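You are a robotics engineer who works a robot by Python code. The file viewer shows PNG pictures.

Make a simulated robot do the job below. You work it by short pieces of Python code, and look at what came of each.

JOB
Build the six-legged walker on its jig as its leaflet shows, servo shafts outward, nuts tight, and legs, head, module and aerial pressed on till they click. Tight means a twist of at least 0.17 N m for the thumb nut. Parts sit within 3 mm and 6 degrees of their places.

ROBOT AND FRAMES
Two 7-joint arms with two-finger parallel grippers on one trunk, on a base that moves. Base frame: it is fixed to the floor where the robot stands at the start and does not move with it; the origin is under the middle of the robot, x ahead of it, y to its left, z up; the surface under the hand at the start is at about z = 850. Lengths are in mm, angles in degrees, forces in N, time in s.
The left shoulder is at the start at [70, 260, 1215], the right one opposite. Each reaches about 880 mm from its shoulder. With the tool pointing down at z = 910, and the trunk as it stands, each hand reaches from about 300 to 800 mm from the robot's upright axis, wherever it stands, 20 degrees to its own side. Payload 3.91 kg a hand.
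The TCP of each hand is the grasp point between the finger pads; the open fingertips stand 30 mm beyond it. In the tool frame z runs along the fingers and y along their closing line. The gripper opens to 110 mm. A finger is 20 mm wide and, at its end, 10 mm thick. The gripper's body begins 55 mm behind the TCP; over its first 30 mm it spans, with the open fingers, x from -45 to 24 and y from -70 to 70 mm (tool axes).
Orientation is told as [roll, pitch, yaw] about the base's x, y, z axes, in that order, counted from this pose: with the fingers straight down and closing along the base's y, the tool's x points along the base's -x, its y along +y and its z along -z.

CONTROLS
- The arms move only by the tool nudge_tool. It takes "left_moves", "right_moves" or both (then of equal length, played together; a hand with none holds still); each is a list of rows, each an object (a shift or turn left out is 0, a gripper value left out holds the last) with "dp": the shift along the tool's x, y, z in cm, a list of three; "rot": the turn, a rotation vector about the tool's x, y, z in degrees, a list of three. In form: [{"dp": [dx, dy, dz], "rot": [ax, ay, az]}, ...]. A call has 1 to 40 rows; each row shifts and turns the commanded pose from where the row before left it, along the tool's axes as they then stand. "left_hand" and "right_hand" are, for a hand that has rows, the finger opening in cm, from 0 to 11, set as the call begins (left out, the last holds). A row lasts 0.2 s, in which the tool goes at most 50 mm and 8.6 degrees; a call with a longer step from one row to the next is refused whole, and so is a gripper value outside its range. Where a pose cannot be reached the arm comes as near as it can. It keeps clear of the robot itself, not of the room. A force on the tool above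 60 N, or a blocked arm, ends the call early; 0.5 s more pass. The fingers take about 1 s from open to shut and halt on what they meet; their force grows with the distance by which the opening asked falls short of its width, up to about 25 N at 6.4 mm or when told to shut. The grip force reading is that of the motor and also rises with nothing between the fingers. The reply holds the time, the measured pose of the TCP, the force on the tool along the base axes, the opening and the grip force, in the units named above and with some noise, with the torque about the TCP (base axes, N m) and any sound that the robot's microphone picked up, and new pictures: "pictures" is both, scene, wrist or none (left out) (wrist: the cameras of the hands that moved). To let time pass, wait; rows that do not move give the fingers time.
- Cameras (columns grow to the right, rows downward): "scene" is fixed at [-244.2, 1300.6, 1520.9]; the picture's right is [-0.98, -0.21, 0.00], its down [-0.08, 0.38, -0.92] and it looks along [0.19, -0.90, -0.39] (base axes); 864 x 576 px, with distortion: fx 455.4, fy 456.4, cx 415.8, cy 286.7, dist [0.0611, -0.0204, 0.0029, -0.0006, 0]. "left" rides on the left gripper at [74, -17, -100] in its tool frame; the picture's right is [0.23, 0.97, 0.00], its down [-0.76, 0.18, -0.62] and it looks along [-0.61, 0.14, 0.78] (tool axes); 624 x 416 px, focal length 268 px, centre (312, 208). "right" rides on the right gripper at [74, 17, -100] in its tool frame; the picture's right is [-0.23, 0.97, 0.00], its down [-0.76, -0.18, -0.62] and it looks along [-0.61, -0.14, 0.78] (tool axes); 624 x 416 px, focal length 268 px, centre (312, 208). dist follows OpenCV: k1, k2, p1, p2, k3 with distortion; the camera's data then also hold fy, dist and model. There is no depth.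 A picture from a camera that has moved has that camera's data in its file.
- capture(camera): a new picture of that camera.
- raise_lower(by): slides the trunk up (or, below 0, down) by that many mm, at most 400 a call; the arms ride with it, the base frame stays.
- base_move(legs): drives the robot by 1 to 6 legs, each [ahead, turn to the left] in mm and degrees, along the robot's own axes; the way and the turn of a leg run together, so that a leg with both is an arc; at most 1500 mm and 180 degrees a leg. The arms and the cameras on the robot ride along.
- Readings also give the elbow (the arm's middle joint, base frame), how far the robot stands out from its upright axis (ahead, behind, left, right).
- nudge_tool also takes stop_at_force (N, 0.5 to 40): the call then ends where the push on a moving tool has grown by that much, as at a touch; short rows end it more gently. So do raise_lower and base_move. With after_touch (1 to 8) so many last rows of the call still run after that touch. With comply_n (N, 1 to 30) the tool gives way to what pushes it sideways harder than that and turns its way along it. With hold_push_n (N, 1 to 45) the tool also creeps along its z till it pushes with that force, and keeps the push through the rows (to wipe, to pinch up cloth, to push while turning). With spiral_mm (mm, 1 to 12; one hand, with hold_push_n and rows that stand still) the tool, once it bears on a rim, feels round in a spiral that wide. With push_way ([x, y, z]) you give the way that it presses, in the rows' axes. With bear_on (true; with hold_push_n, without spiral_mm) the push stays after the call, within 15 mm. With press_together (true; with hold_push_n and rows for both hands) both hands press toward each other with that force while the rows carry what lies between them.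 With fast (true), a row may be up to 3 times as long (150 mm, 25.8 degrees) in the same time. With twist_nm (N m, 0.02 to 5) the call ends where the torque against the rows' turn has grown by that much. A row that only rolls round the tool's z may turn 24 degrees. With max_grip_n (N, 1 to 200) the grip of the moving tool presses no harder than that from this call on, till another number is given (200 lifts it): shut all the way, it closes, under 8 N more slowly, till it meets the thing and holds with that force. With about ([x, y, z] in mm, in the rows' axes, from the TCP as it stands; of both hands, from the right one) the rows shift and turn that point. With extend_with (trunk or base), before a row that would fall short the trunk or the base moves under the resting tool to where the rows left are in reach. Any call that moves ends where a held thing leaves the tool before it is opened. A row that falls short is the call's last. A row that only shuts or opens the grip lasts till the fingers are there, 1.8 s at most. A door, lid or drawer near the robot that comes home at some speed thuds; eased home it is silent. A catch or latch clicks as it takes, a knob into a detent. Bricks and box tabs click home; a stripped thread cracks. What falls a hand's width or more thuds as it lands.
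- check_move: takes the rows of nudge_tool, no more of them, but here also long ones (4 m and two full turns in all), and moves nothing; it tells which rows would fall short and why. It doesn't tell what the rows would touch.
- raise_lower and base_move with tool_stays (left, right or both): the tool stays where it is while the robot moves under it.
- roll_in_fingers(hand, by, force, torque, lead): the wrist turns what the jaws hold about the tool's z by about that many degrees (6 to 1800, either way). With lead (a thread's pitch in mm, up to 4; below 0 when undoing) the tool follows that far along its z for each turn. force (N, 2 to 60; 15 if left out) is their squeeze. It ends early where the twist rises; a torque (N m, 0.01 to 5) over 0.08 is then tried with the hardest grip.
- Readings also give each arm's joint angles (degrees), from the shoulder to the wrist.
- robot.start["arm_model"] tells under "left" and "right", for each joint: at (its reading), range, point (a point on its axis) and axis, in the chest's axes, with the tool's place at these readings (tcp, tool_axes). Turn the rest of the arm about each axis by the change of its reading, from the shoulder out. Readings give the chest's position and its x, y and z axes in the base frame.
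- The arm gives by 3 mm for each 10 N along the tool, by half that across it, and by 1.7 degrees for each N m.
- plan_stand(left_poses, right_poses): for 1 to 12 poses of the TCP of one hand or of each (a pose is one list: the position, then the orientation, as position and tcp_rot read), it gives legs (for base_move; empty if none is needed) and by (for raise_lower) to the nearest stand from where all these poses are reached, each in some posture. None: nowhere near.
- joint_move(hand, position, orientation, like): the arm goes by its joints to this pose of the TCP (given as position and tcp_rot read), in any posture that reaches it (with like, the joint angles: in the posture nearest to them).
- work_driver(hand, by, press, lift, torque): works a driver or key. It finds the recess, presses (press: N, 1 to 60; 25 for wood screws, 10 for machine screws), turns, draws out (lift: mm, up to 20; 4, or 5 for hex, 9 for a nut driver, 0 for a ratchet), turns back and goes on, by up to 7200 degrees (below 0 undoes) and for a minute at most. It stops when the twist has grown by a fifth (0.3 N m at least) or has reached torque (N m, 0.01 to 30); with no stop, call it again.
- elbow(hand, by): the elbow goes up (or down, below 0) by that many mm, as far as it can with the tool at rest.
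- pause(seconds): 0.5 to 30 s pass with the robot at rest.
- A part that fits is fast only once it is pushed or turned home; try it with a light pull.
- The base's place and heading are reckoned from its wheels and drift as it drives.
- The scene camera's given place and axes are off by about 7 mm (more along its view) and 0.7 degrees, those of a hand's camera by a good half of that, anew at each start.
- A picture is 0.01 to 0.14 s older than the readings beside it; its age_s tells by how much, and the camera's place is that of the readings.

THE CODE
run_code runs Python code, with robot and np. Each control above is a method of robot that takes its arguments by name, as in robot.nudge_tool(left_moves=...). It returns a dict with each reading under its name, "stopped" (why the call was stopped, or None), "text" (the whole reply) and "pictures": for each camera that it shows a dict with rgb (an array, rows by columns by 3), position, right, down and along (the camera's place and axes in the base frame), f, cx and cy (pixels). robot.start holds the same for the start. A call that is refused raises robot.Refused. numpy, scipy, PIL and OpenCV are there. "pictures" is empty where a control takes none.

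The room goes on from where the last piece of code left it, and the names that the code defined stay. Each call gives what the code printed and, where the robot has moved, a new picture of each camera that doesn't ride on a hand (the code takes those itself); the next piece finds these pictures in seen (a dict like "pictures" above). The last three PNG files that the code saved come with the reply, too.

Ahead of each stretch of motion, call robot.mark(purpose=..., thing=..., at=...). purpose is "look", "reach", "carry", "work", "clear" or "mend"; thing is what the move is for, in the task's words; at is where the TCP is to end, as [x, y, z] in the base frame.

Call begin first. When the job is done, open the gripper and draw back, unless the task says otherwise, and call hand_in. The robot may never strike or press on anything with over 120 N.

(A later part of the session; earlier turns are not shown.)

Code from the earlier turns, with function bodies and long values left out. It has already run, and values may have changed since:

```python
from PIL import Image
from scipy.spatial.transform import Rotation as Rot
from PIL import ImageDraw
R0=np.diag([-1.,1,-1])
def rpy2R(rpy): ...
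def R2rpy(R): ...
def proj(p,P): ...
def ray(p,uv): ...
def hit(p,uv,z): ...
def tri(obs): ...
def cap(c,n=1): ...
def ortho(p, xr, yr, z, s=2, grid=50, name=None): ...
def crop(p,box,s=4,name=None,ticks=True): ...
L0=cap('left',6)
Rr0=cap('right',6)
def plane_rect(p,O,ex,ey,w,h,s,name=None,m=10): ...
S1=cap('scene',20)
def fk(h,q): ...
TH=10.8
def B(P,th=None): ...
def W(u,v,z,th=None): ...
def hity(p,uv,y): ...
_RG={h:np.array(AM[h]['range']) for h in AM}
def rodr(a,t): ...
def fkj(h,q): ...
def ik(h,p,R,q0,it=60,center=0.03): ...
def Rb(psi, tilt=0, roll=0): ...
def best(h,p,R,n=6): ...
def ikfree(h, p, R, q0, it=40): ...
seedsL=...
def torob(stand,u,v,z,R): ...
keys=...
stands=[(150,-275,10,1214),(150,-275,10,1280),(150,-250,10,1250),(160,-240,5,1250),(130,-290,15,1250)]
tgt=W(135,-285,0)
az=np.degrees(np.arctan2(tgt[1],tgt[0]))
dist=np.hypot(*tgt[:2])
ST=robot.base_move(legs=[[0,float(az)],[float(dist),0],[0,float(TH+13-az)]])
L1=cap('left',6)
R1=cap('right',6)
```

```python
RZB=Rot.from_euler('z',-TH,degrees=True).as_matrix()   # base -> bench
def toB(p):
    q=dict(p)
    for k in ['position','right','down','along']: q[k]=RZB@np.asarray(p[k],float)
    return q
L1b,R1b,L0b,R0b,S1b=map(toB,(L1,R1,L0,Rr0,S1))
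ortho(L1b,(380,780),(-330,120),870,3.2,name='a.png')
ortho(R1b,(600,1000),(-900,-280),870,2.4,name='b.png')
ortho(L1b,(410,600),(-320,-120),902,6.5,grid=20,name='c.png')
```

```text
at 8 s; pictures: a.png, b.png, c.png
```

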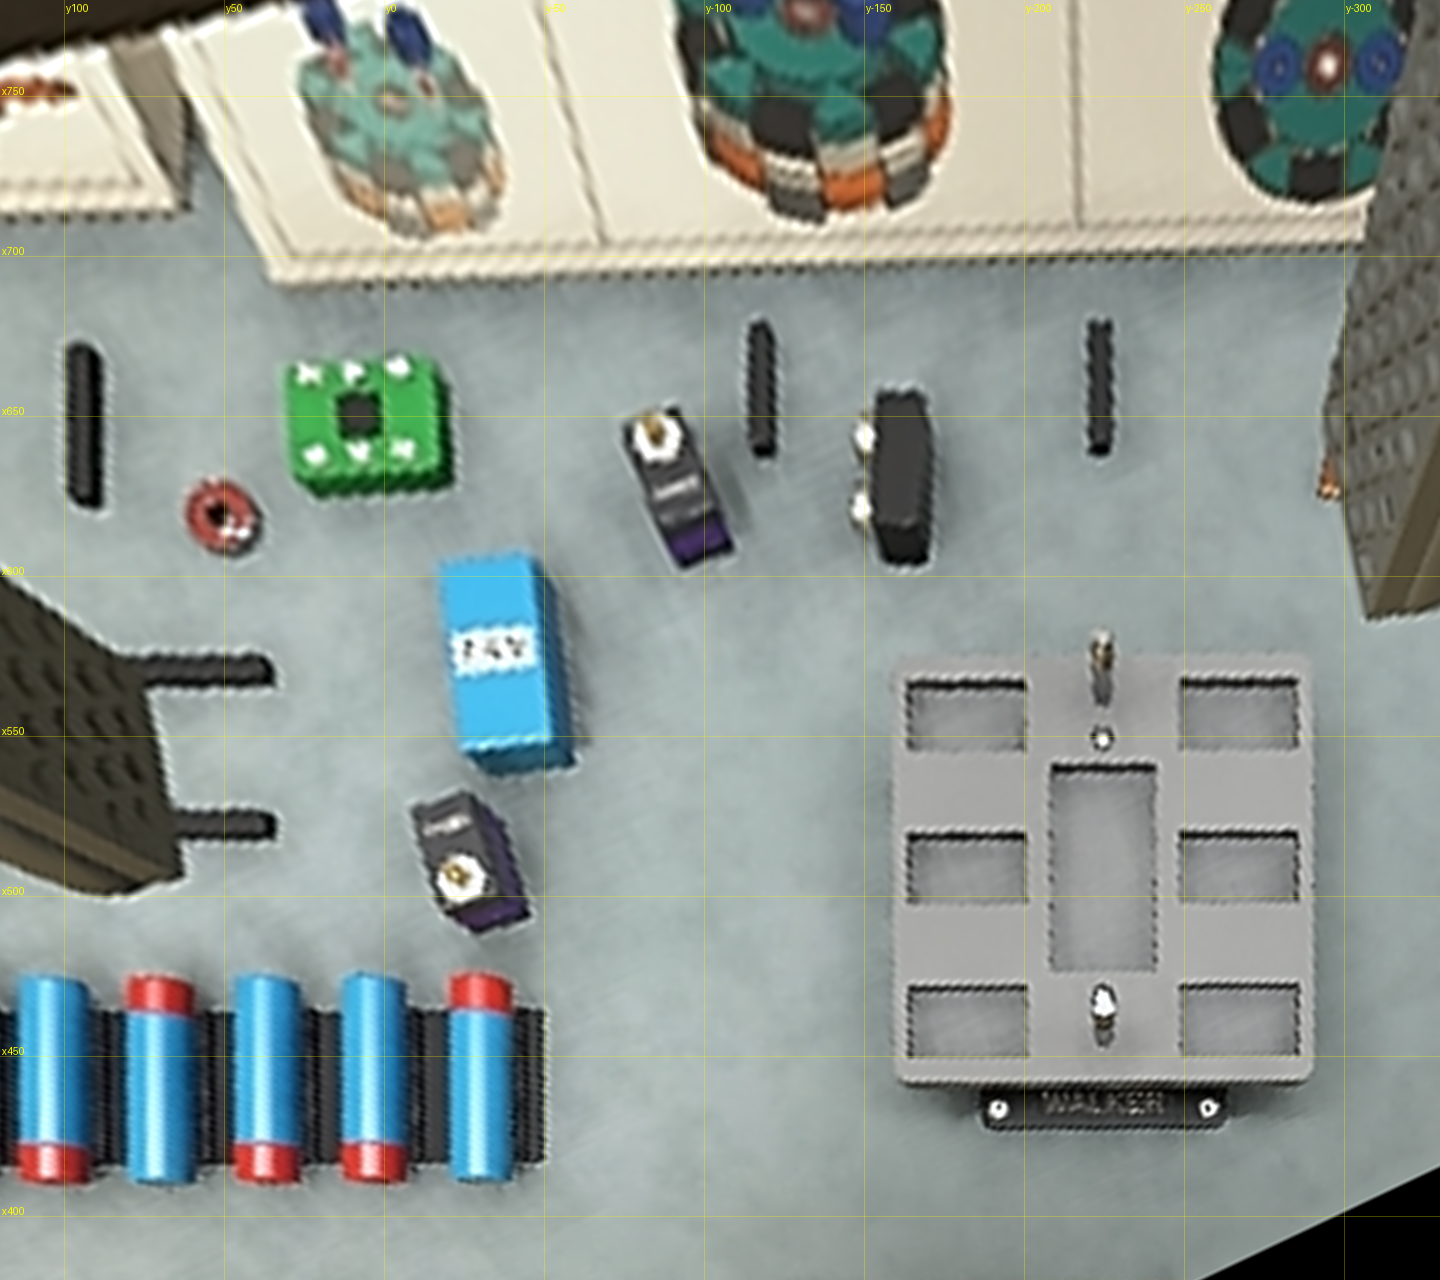

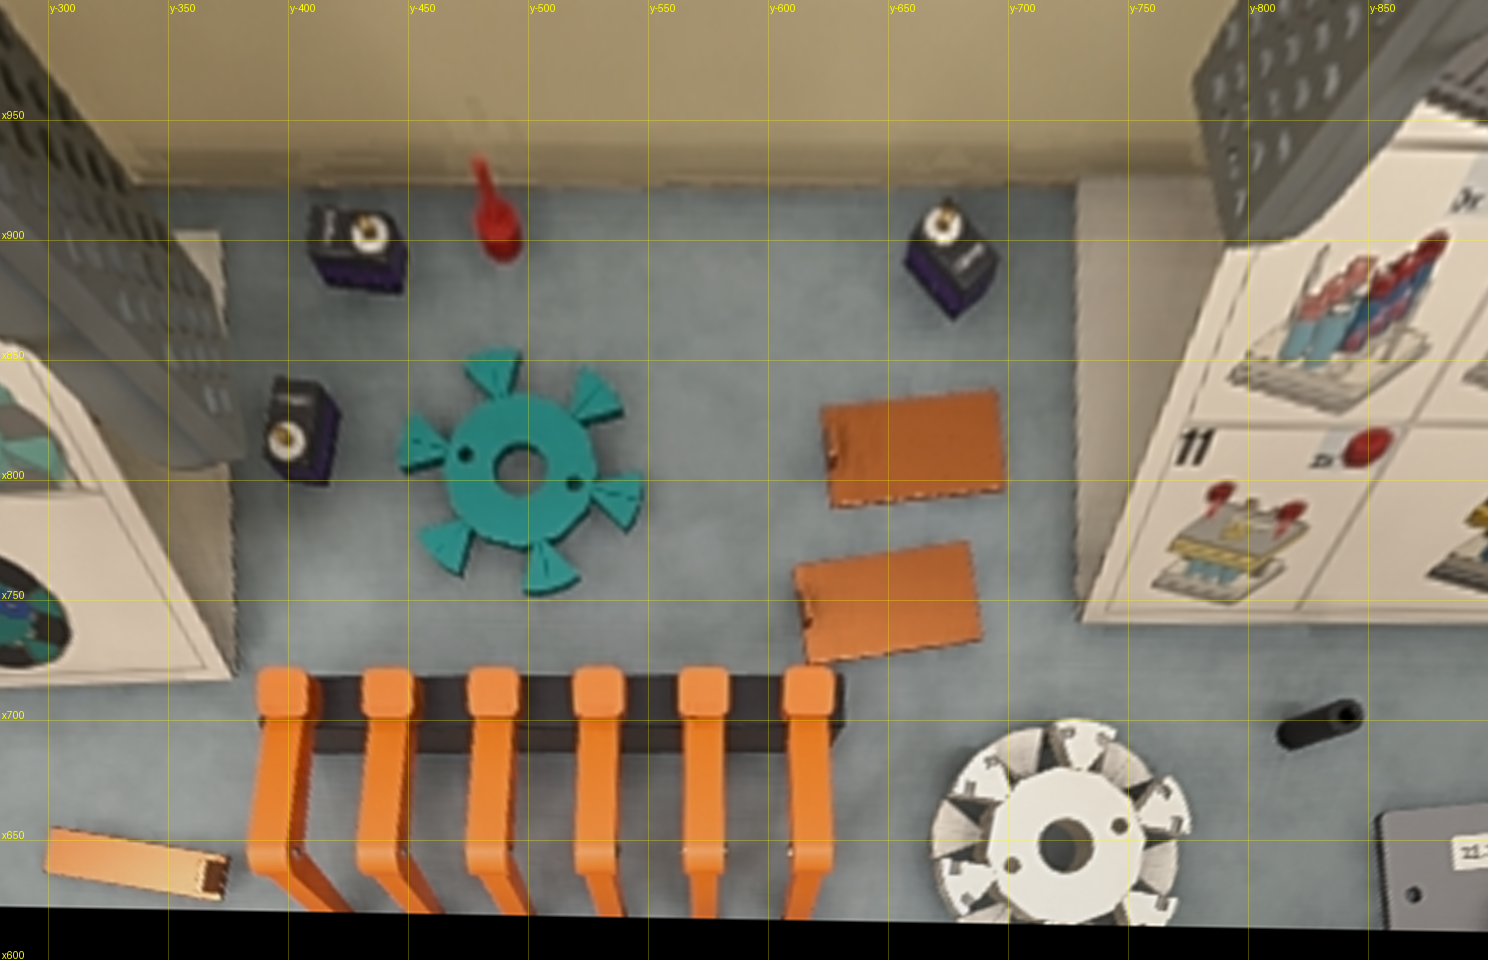

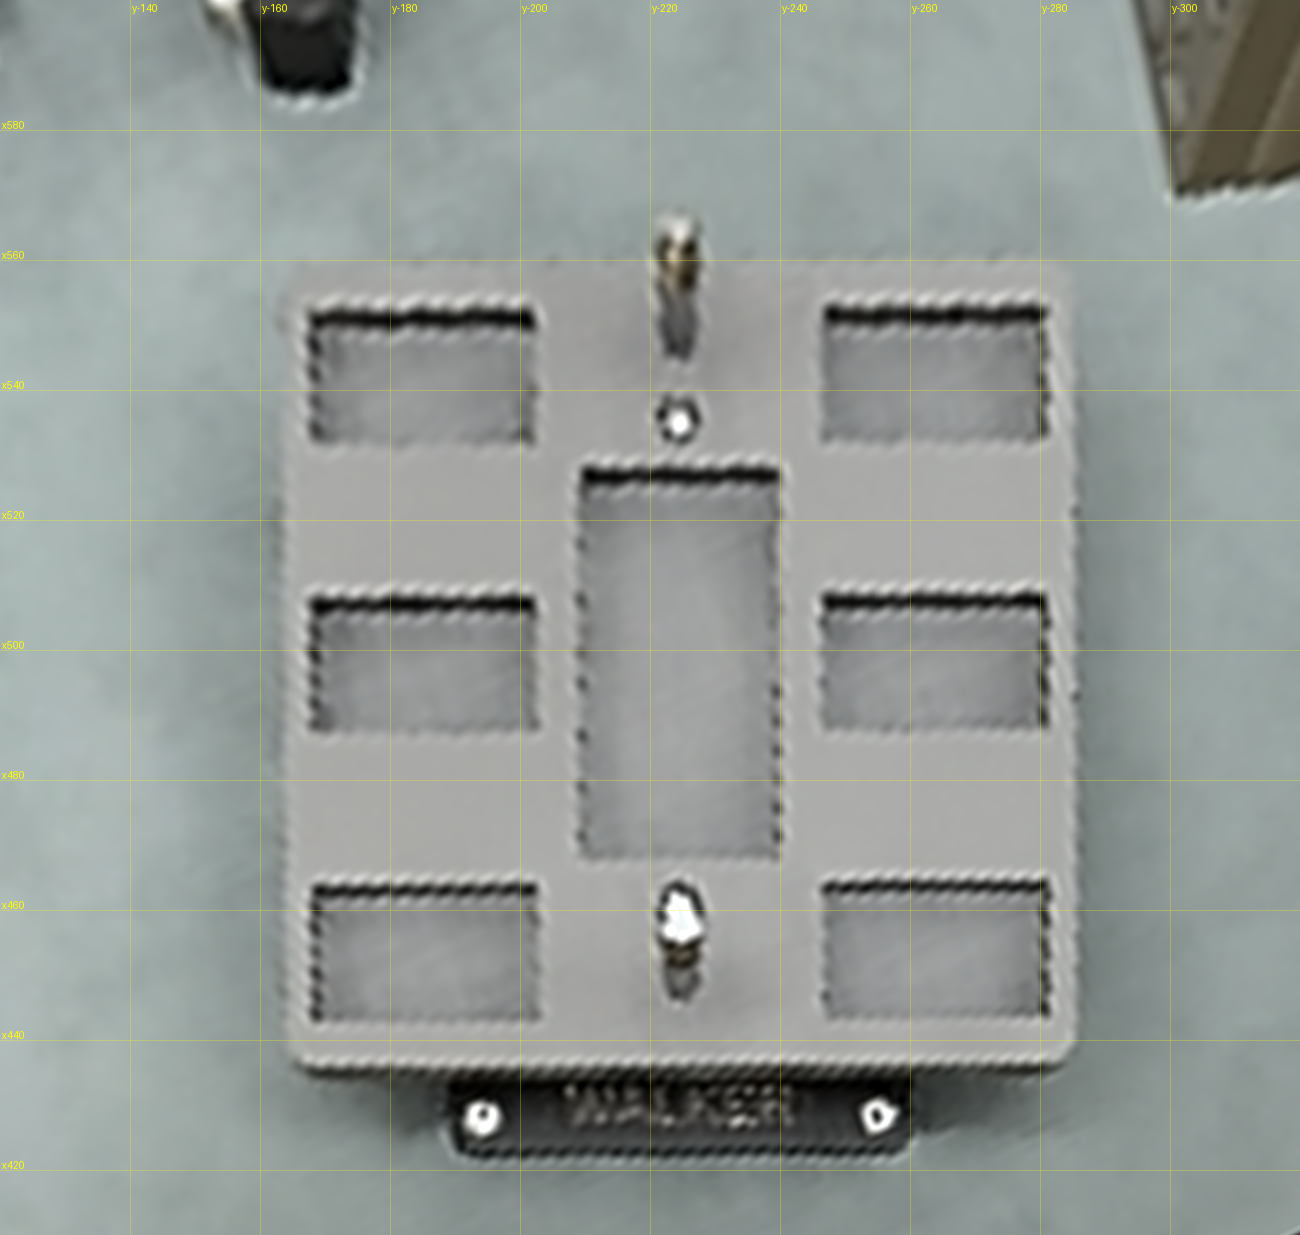

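```python
def pose(h,st=None):
    st=st or ST
    return RZB@np.array(st[h+'_position'],float), RZB@rpy2R(st[h+'_tcp_rot'])
def camtool(h,p,st=None):
    t,R=pose(h,st)
    return {k:(R.T@(p[k]-t) if k=='position' else R.T@p[k]) for k in ['position','right','down','along']}
np.set_printoptions(precision=4)
print(camtool('left',L1b));print(camtool('right',R1b))
print(camtool('left',L0b,robot.start));print(camtool('right',R0b,robot.start))
np.set_printoptions(precision=1)
def crop2(p,box,s,lines=(),pts=(),name=None,gain=1.0,gamma=1.0):
    q=dict(p)
    if gain!=1 or gamma!=1: q['rgb']=np.clip(255*(p['rgb']/255.)**gamma*gain,0,255).astype(np.uint8)
    im=crop(q,box,s);d=ImageDraw.Draw(im,'RGBA')
    f=lambda P:[tuple((uv-np.array(box[:2])+.5)*s) for uv in proj(p,np.array(P,float))]
    for L in lines: d.line(f(L),fill=(255,0,255,200),width=1)
    for P in pts:
        x,y=f([P])[0];d.line([(x-6,y),(x+6,y)],fill=(0,255,0,255));d.line([(x,y-6),(x,y+6)],fill=(0,255,0,255))
    if name:im.save(name)
    return im
def fingerlines(t,R,op):
    return [[t+R@np.array(v) for v in [(10,s*op/2,-40),(10,s*op/2,30),(-10,s*op/2,30),(-10,s*op/2,-40)]] for s in(-1,1)]
def hcat(ims,name):
    w=sum(i.width for i in ims);h=max(i.height for i in ims);o=Image.new('RGB',(w,h));x=0
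    for i in ims:o.paste(i,(x,0));x+=i.width
    o.save(name)
fl=fingerlines(*pose('left'),110.1);fr=fingerlines(*pose('right'),110)
hcat([crop2(L1b,(110,110,220,240),7,fl,gamma=.6),crop2(L1b,(390,155,500,285),7,fl,gamma=.6)],'a.png')
hcat([crop2(R1b,(120,170,230,300),7,fr,gamma=.6),crop2(R1b,(410,120,520,250),7,fr,gamma=.6)],'b.png')
```

```text
{'position': array([ 73.0152, -18.6586, -99.3   ]), 'right': array([ 0.2297,  0.9732, -0.0006]), 'down': array([-0.7614,  0.1794, -0.623 ]), 'along': array([-0.6062,  0.1435,  0.7822])}
{'position': array([ 75.0361,  16.3901, -99.6   ]), 'right': array([-0.2262,  0.9741,  0.0005]), 'down': array([-0.7615, -0.1765, -0.6236]), 'along': array([-0.6073, -0.1415,  0.7818])}
{'position': array([ 73.3322, -18.199 , -99.1319]), 'right': array([0.2277, 0.9737, 0.0011]), 'down': array([-0.7616,  0.1788, -0.6228]), 'along': array([-0.6066,  0.1411,  0.7823])}
{'position': array([  74.0748,   18.7   , -100.0709]), 'right': array([-0.2279,  0.9737,  0.    ]), 'down': array([-0.7609, -0.1781, -0.6239]), 'along': array([-0.6075, -0.1421,  0.7815])}
at 8 s; pictures: a.png, b.png
```

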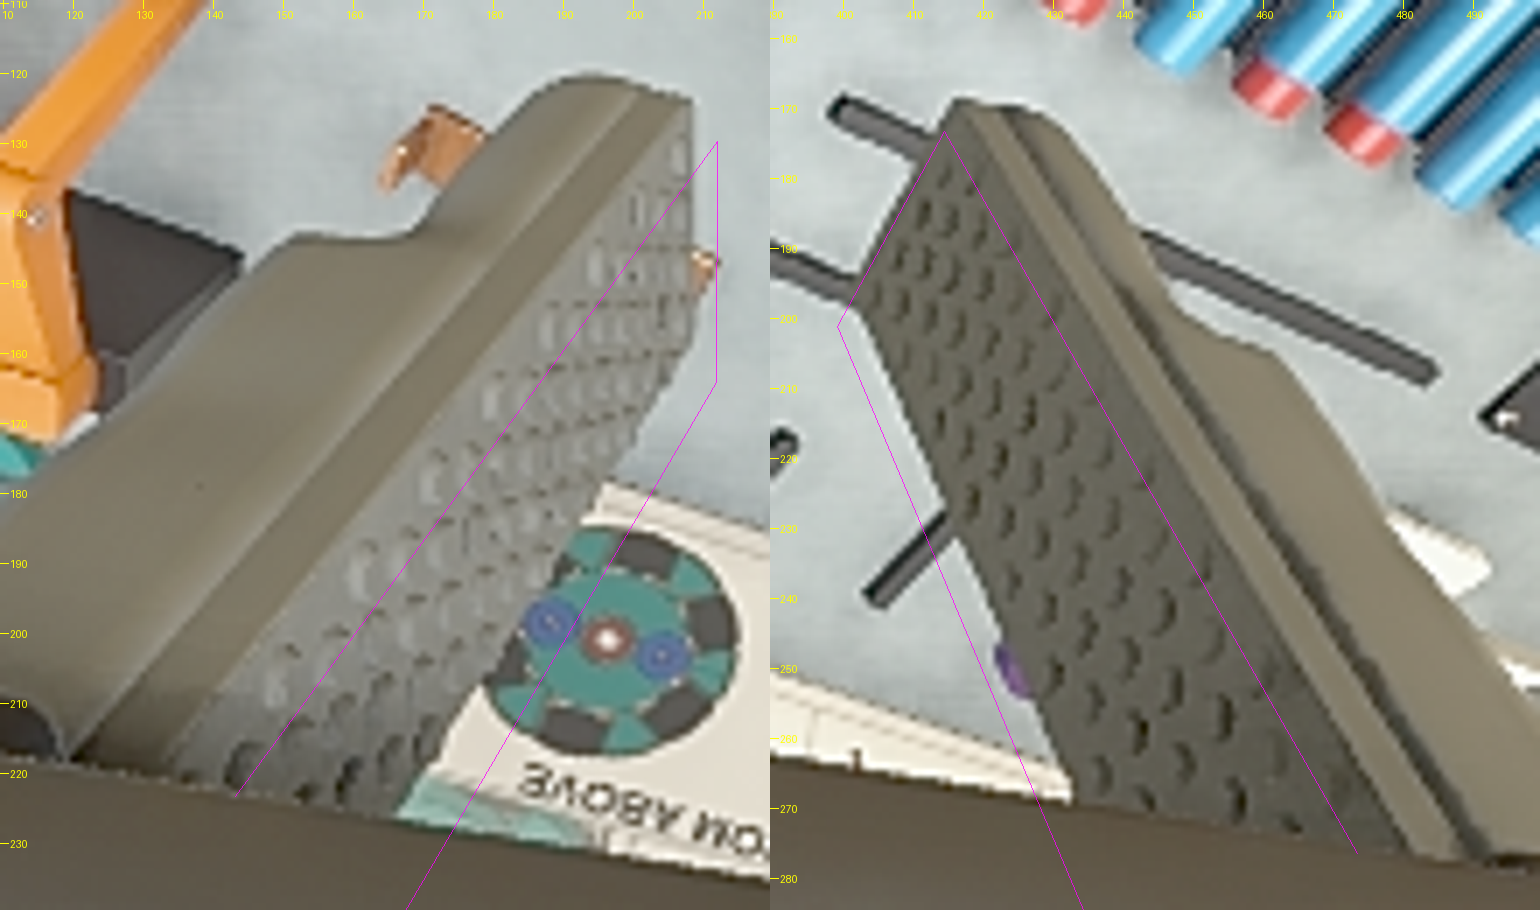

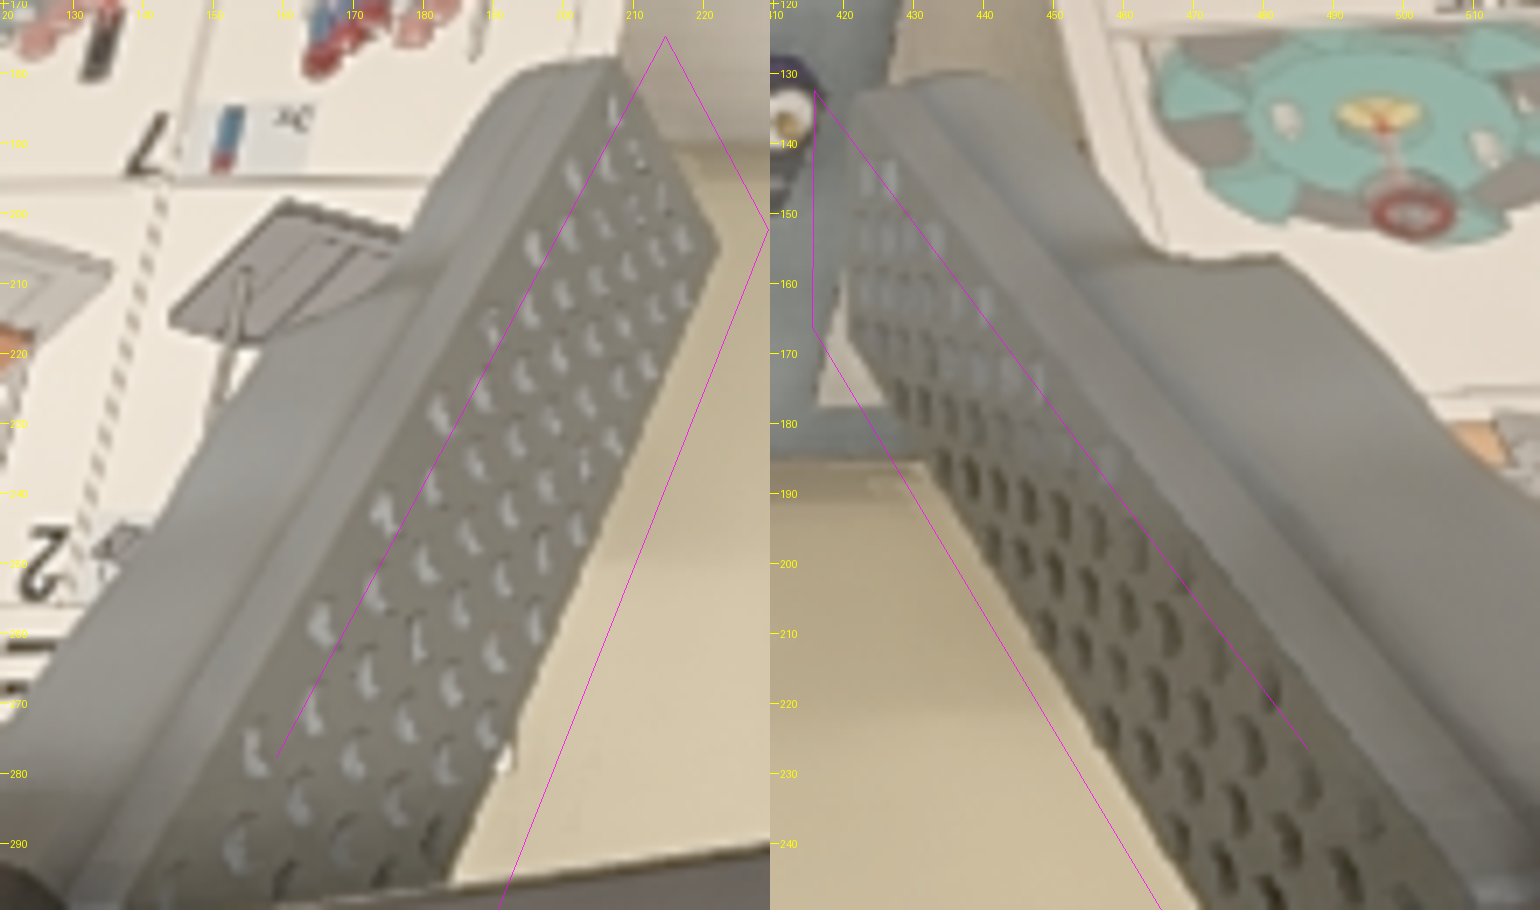

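```python
def angles(R,psi_ref=0):
    # inverse of Rb
    e=Rot.from_matrix(R@R0).as_euler('ZYX',degrees=True)
    psi=e[0]+360*np.round((psi_ref-e[0])/360)
    return np.array([psi,-e[1],-e[2]])
_t=Rb(40,20,10);print(angles(_t))
NOM={'left':np.array([74,-17.3,-100.]),'right':np.array([74,17.3,-100.])}
def _camR(sg):
    a=np.array([-0.6066,sg*0.1418,0.7822]);r=np.array([sg*0.2277,0.9737,0]);a/=np.linalg.norm(a);r-=a*(a@r);r/=np.linalg.norm(r)
    return np.stack([r,np.cross(a,r),a],1)
NOMR={'left':_camR(1),'right':_camR(-1)}
CMD={}
for h in('left','right'):
    t,R=pose(h);CMD[h]=np.r_[t,angles(R)]
LOG=[]
def dense(c0,wps,blend):
    P=[np.array(c0,float)]+[np.r_[w,np.zeros(6-len(w))].astype(float) for w in wps]
    out=[P[0]]
    for i in range(1,len(P)-1):
        b=blend[i-1] if hasattr(blend,'__len__') else blend
        d0=np.linalg.norm((P[i]-P[i-1])[:3]);d1=np.linalg.norm((P[i+1]-P[i])[:3])
        f0=min(b/max(d0,1e-6),1 if i==1 else .5);f1=min(b/max(d1,1e-6),1 if i==len(P)-2 else .5)
        A=P[i]+(P[i-1]-P[i])*f0;C=P[i]+(P[i+1]-P[i])*f1
        out+=list(np.linspace(out[-1],A,40)[1:])
        for s in np.linspace(0,1,30)[1:]: out.append((1-s)**2*A+2*s*(1-s)*P[i]+s*s*C)
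    out+=list(np.linspace(out[-1],P[-1],60)[1:])
    return np.array(out)
def sample(c0,wps,blend=40,v=42,w=8.0,n=None,ease=True):
    D=dense(c0,wps,blend)
    Rs=[Rb(*d[3:]) for d in D]
    ds=[max(np.linalg.norm(D[i+1,:3]-D[i,:3])/v,np.degrees(np.linalg.norm(Rot.from_matrix(Rs[i].T@Rs[i+1]).as_rotvec()))/w)+1e-9 for i in range(len(D)-1)]
    S=np.r_[0,np.cumsum(ds)];L=S[-1]
    def prof(n):
        if not ease: return np.ones(n)
        k=np.arange(n);return np.minimum(1,np.minimum((k+1)/3.,(n-k)/3.5))
    if n is None:
        n=1
        while L*prof(n).max()/prof(n).sum()>1.0:n+=1
    s=np.cumsum(prof(n));s=s/s[-1]*L
    return np.stack([np.interp(s,S,D[:,j]) for j in range(6)],1)
def torows(c0,C):
    rows=[];p=np.array(c0[:3]);R=Rb(*c0[3:])
    for c in C:
        R2=Rb(*c[3:]);dp=R.T@(c[:3]-p)/10;rv=Rot.from_matrix(R.T@R2).as_rotvec(degrees=True)
        rows.append({'dp':[float(x) for x in dp],'rot':[float(x) for x in rv]});p=c[:3];R=R2
    return rows
def chk(h,wps,**k):
    C=sample(CMD[h],wps,**k)
    if len(C)>40: C=sample(CMD[h],wps,n=40,**{a:b for a,b in k.items() if a!='n'})
    r=robot.check_move(**{h+'_moves':torows(CMD[h],C)});print(len(C),r['text']);return r
def show(h):
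    t,R=pose(h)
    print(h,'t',ST['time_s'],'meas',np.r_[t,angles(R,CMD[h][3])],'cmd',CMD[h],'F',RZB@np.array(ST[h+'_ft_force']),'M',np.round(RZB@np.array(ST[h+'_moment']),2).tolist(),'open',ST[h+'_opening'],'gf',ST[h+'_grasp_force'],'q',ST[h+'_joint angles'],'stopped',ST['stopped'])
    extra=[l for l in ST['text'].split('\n') if not any(l.startswith(s) for s in('time_s','left_','right_','trunk travel','robot x','stands out','chest '))]
    if extra: print('   ',extra)
def upd(h,target=None,gain=0.25):
    t,R=pose(h);m=np.r_[t,angles(R,(CMD[h] if target is None else target)[3])]
    if target is None or ST['stopped'] or np.abs(m-target)[:3].max()>6: CMD[h]=m
    else: CMD[h]=target+gain*(m-target)
def go(h,wps,hand=None,blend=40,v=42,w=8.0,n=None,ease=True,still=0,gain=0.25,**kw):
    global ST
    C=sample(CMD[h],wps,blend,v,w,n,ease);rows=torows(CMD[h],C)+[{'dp':[0,0,0]}]*still
    for i in range(0,len(rows),40):
        a={h+'_moves':rows[i:i+40]}
        if hand is not None and i==0:a[h+'_hand']=hand/10
        ST=robot.nudge_tool(**a,**kw);LOG.append((h,C[-1],ST))
        if ST['stopped']:break
    upd(h,C[-1],gain);show(h)
def grip(h,op,rows=1,**kw):
    global ST
    ST=robot.nudge_tool(**{h+'_moves':[{'dp':[0,0,0]}]*rows,h+'_hand':op/10},**kw);LOG.append((h,CMD[h].copy(),ST));show(h)
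def mark(purpose,thing,c): robot.mark(purpose=purpose,thing=thing,at=[float(x) for x in W(*c[:3])])
VIEWS={}
def snap(h,name,n=5):
    p=toB(cap(h,n));t,R=pose(h)
    Rc=np.stack([p['right'],p['down'],p['along']],1)
    R2=Rot.from_matrix(Rc@NOMR[h].T).as_matrix();t2=p['position']-R2@NOM[h]
    p.update(h=h,meas=np.r_[t,angles(R,CMD[h][3])],meas2=np.r_[t2,angles(R2,CMD[h][3])],cmd=CMD[h].copy(),op=ST[h+'_opening'])
    VIEWS[name]=p;return p
for nm,p in(('L1',L1b),('R1',R1b)):
    h='left' if nm[0]=='L' else 'right';snap(h,nm,8)
print(CMD)
chk('left',[(548,-38,1010,7)])
```

```text
[40. 20. 10.]
{'left': array([ 426.4, -189.7, 1210.1,   12.1,   -0. ,   -0. ]), 'right': array([ 688.2, -576. , 1230.9,   12.1,   -0. ,   -0. ])}
9 left hand would fall short: row 8, 9 (row 8: joint 3, 7 at its end (1 is at the shoulder); short by 8.0 mm and 0.0 degrees; the last pose is in reach with the trunk moved by 100.0 mm; with extend_with the robot looks for a place from which the rows are in reach)
at 8 s; pictures: scene
```

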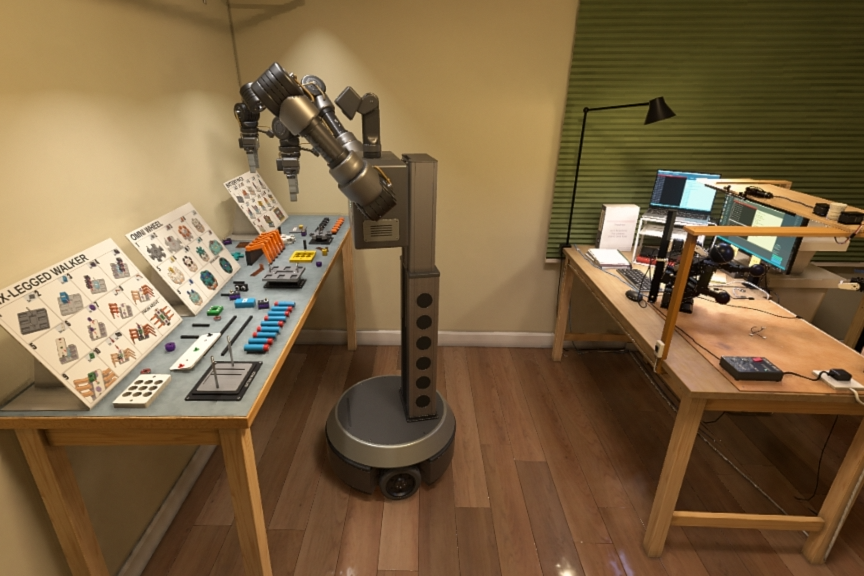

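```python
r=chk('left',[(590,-36,1000,187)])
if 'short' not in r['text']:
    mark('reach','battery',(574,-38,890))
    go('left',[(590,-36,1000,187)],hand=56)
    p=snap('left','b1');crop(p,(0,0,624,300),2.4,'a.png')
```

```text
25 every row is in reach
left t 13.6 meas [ 590.3  -35.6 1001.1  187.1    0.1   -0.2] cmd [ 590.1  -35.9 1000.3  187.     0.    -0.1] F [-0.5  0.1 -0.1] M [-0.0, -0.01, 0.01] open 55.8 gf 0.0 q [111.7, 19.1, -113.8, 105.3, -68.8, 15.6, -10.1] stopped None
    ["left joints allow a turn about the tool's z of: [170.0, -180.0]"]
at 14 s; pictures: scene, a.png
```

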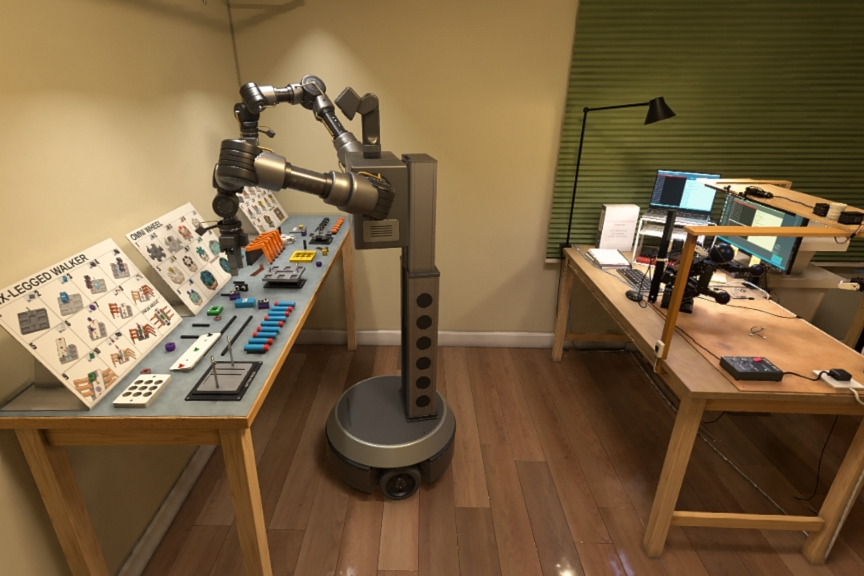

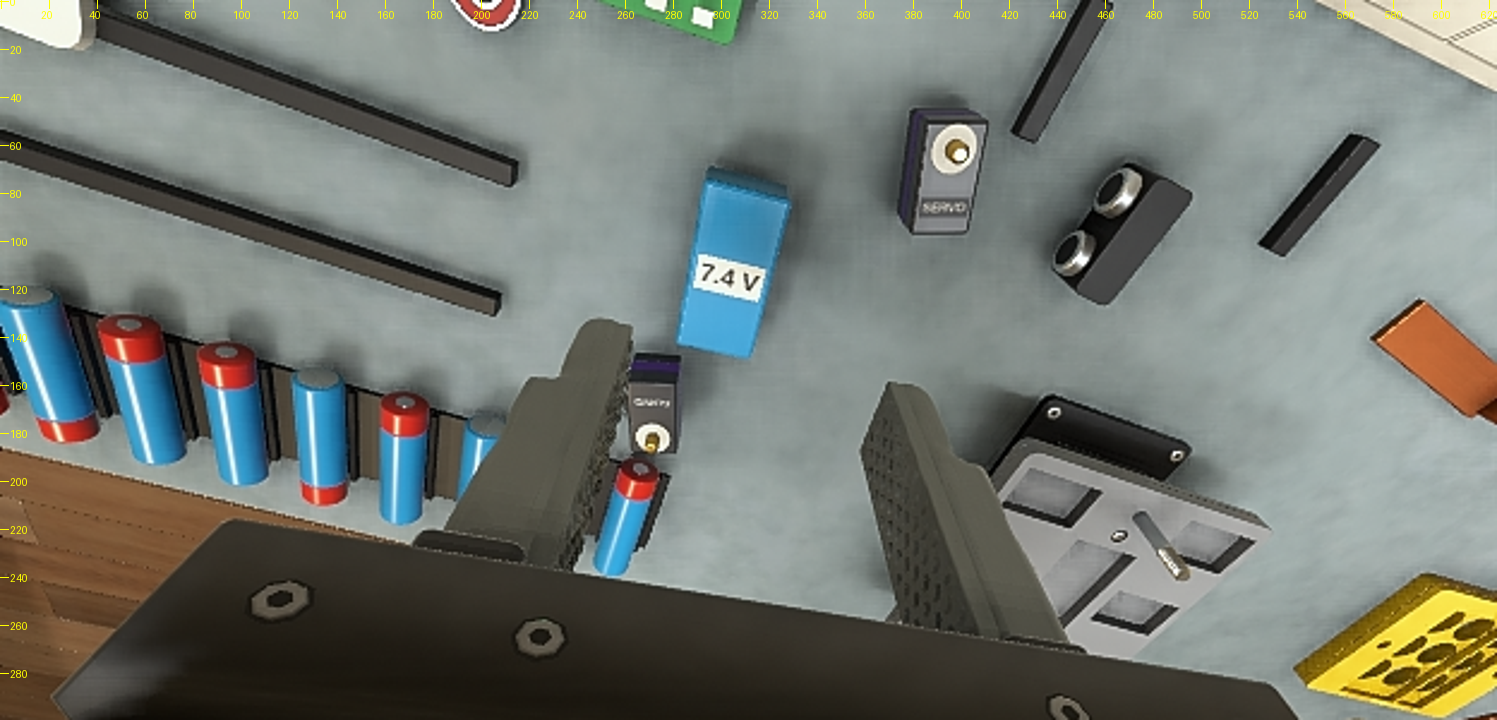

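```python
p=VIEWS['b1']
crop2(p,(240,35,420,205),8,name='a.png',gamma=.8)
crop2(p,(350,150,540,285),8,name='b.png',gamma=.8)
crop2(VIEWS['L1'],(215,25,395,210),8,name='c.png',gamma=.8)
```

```text
at 14 s; pictures: a.png, b.png, c.png
```

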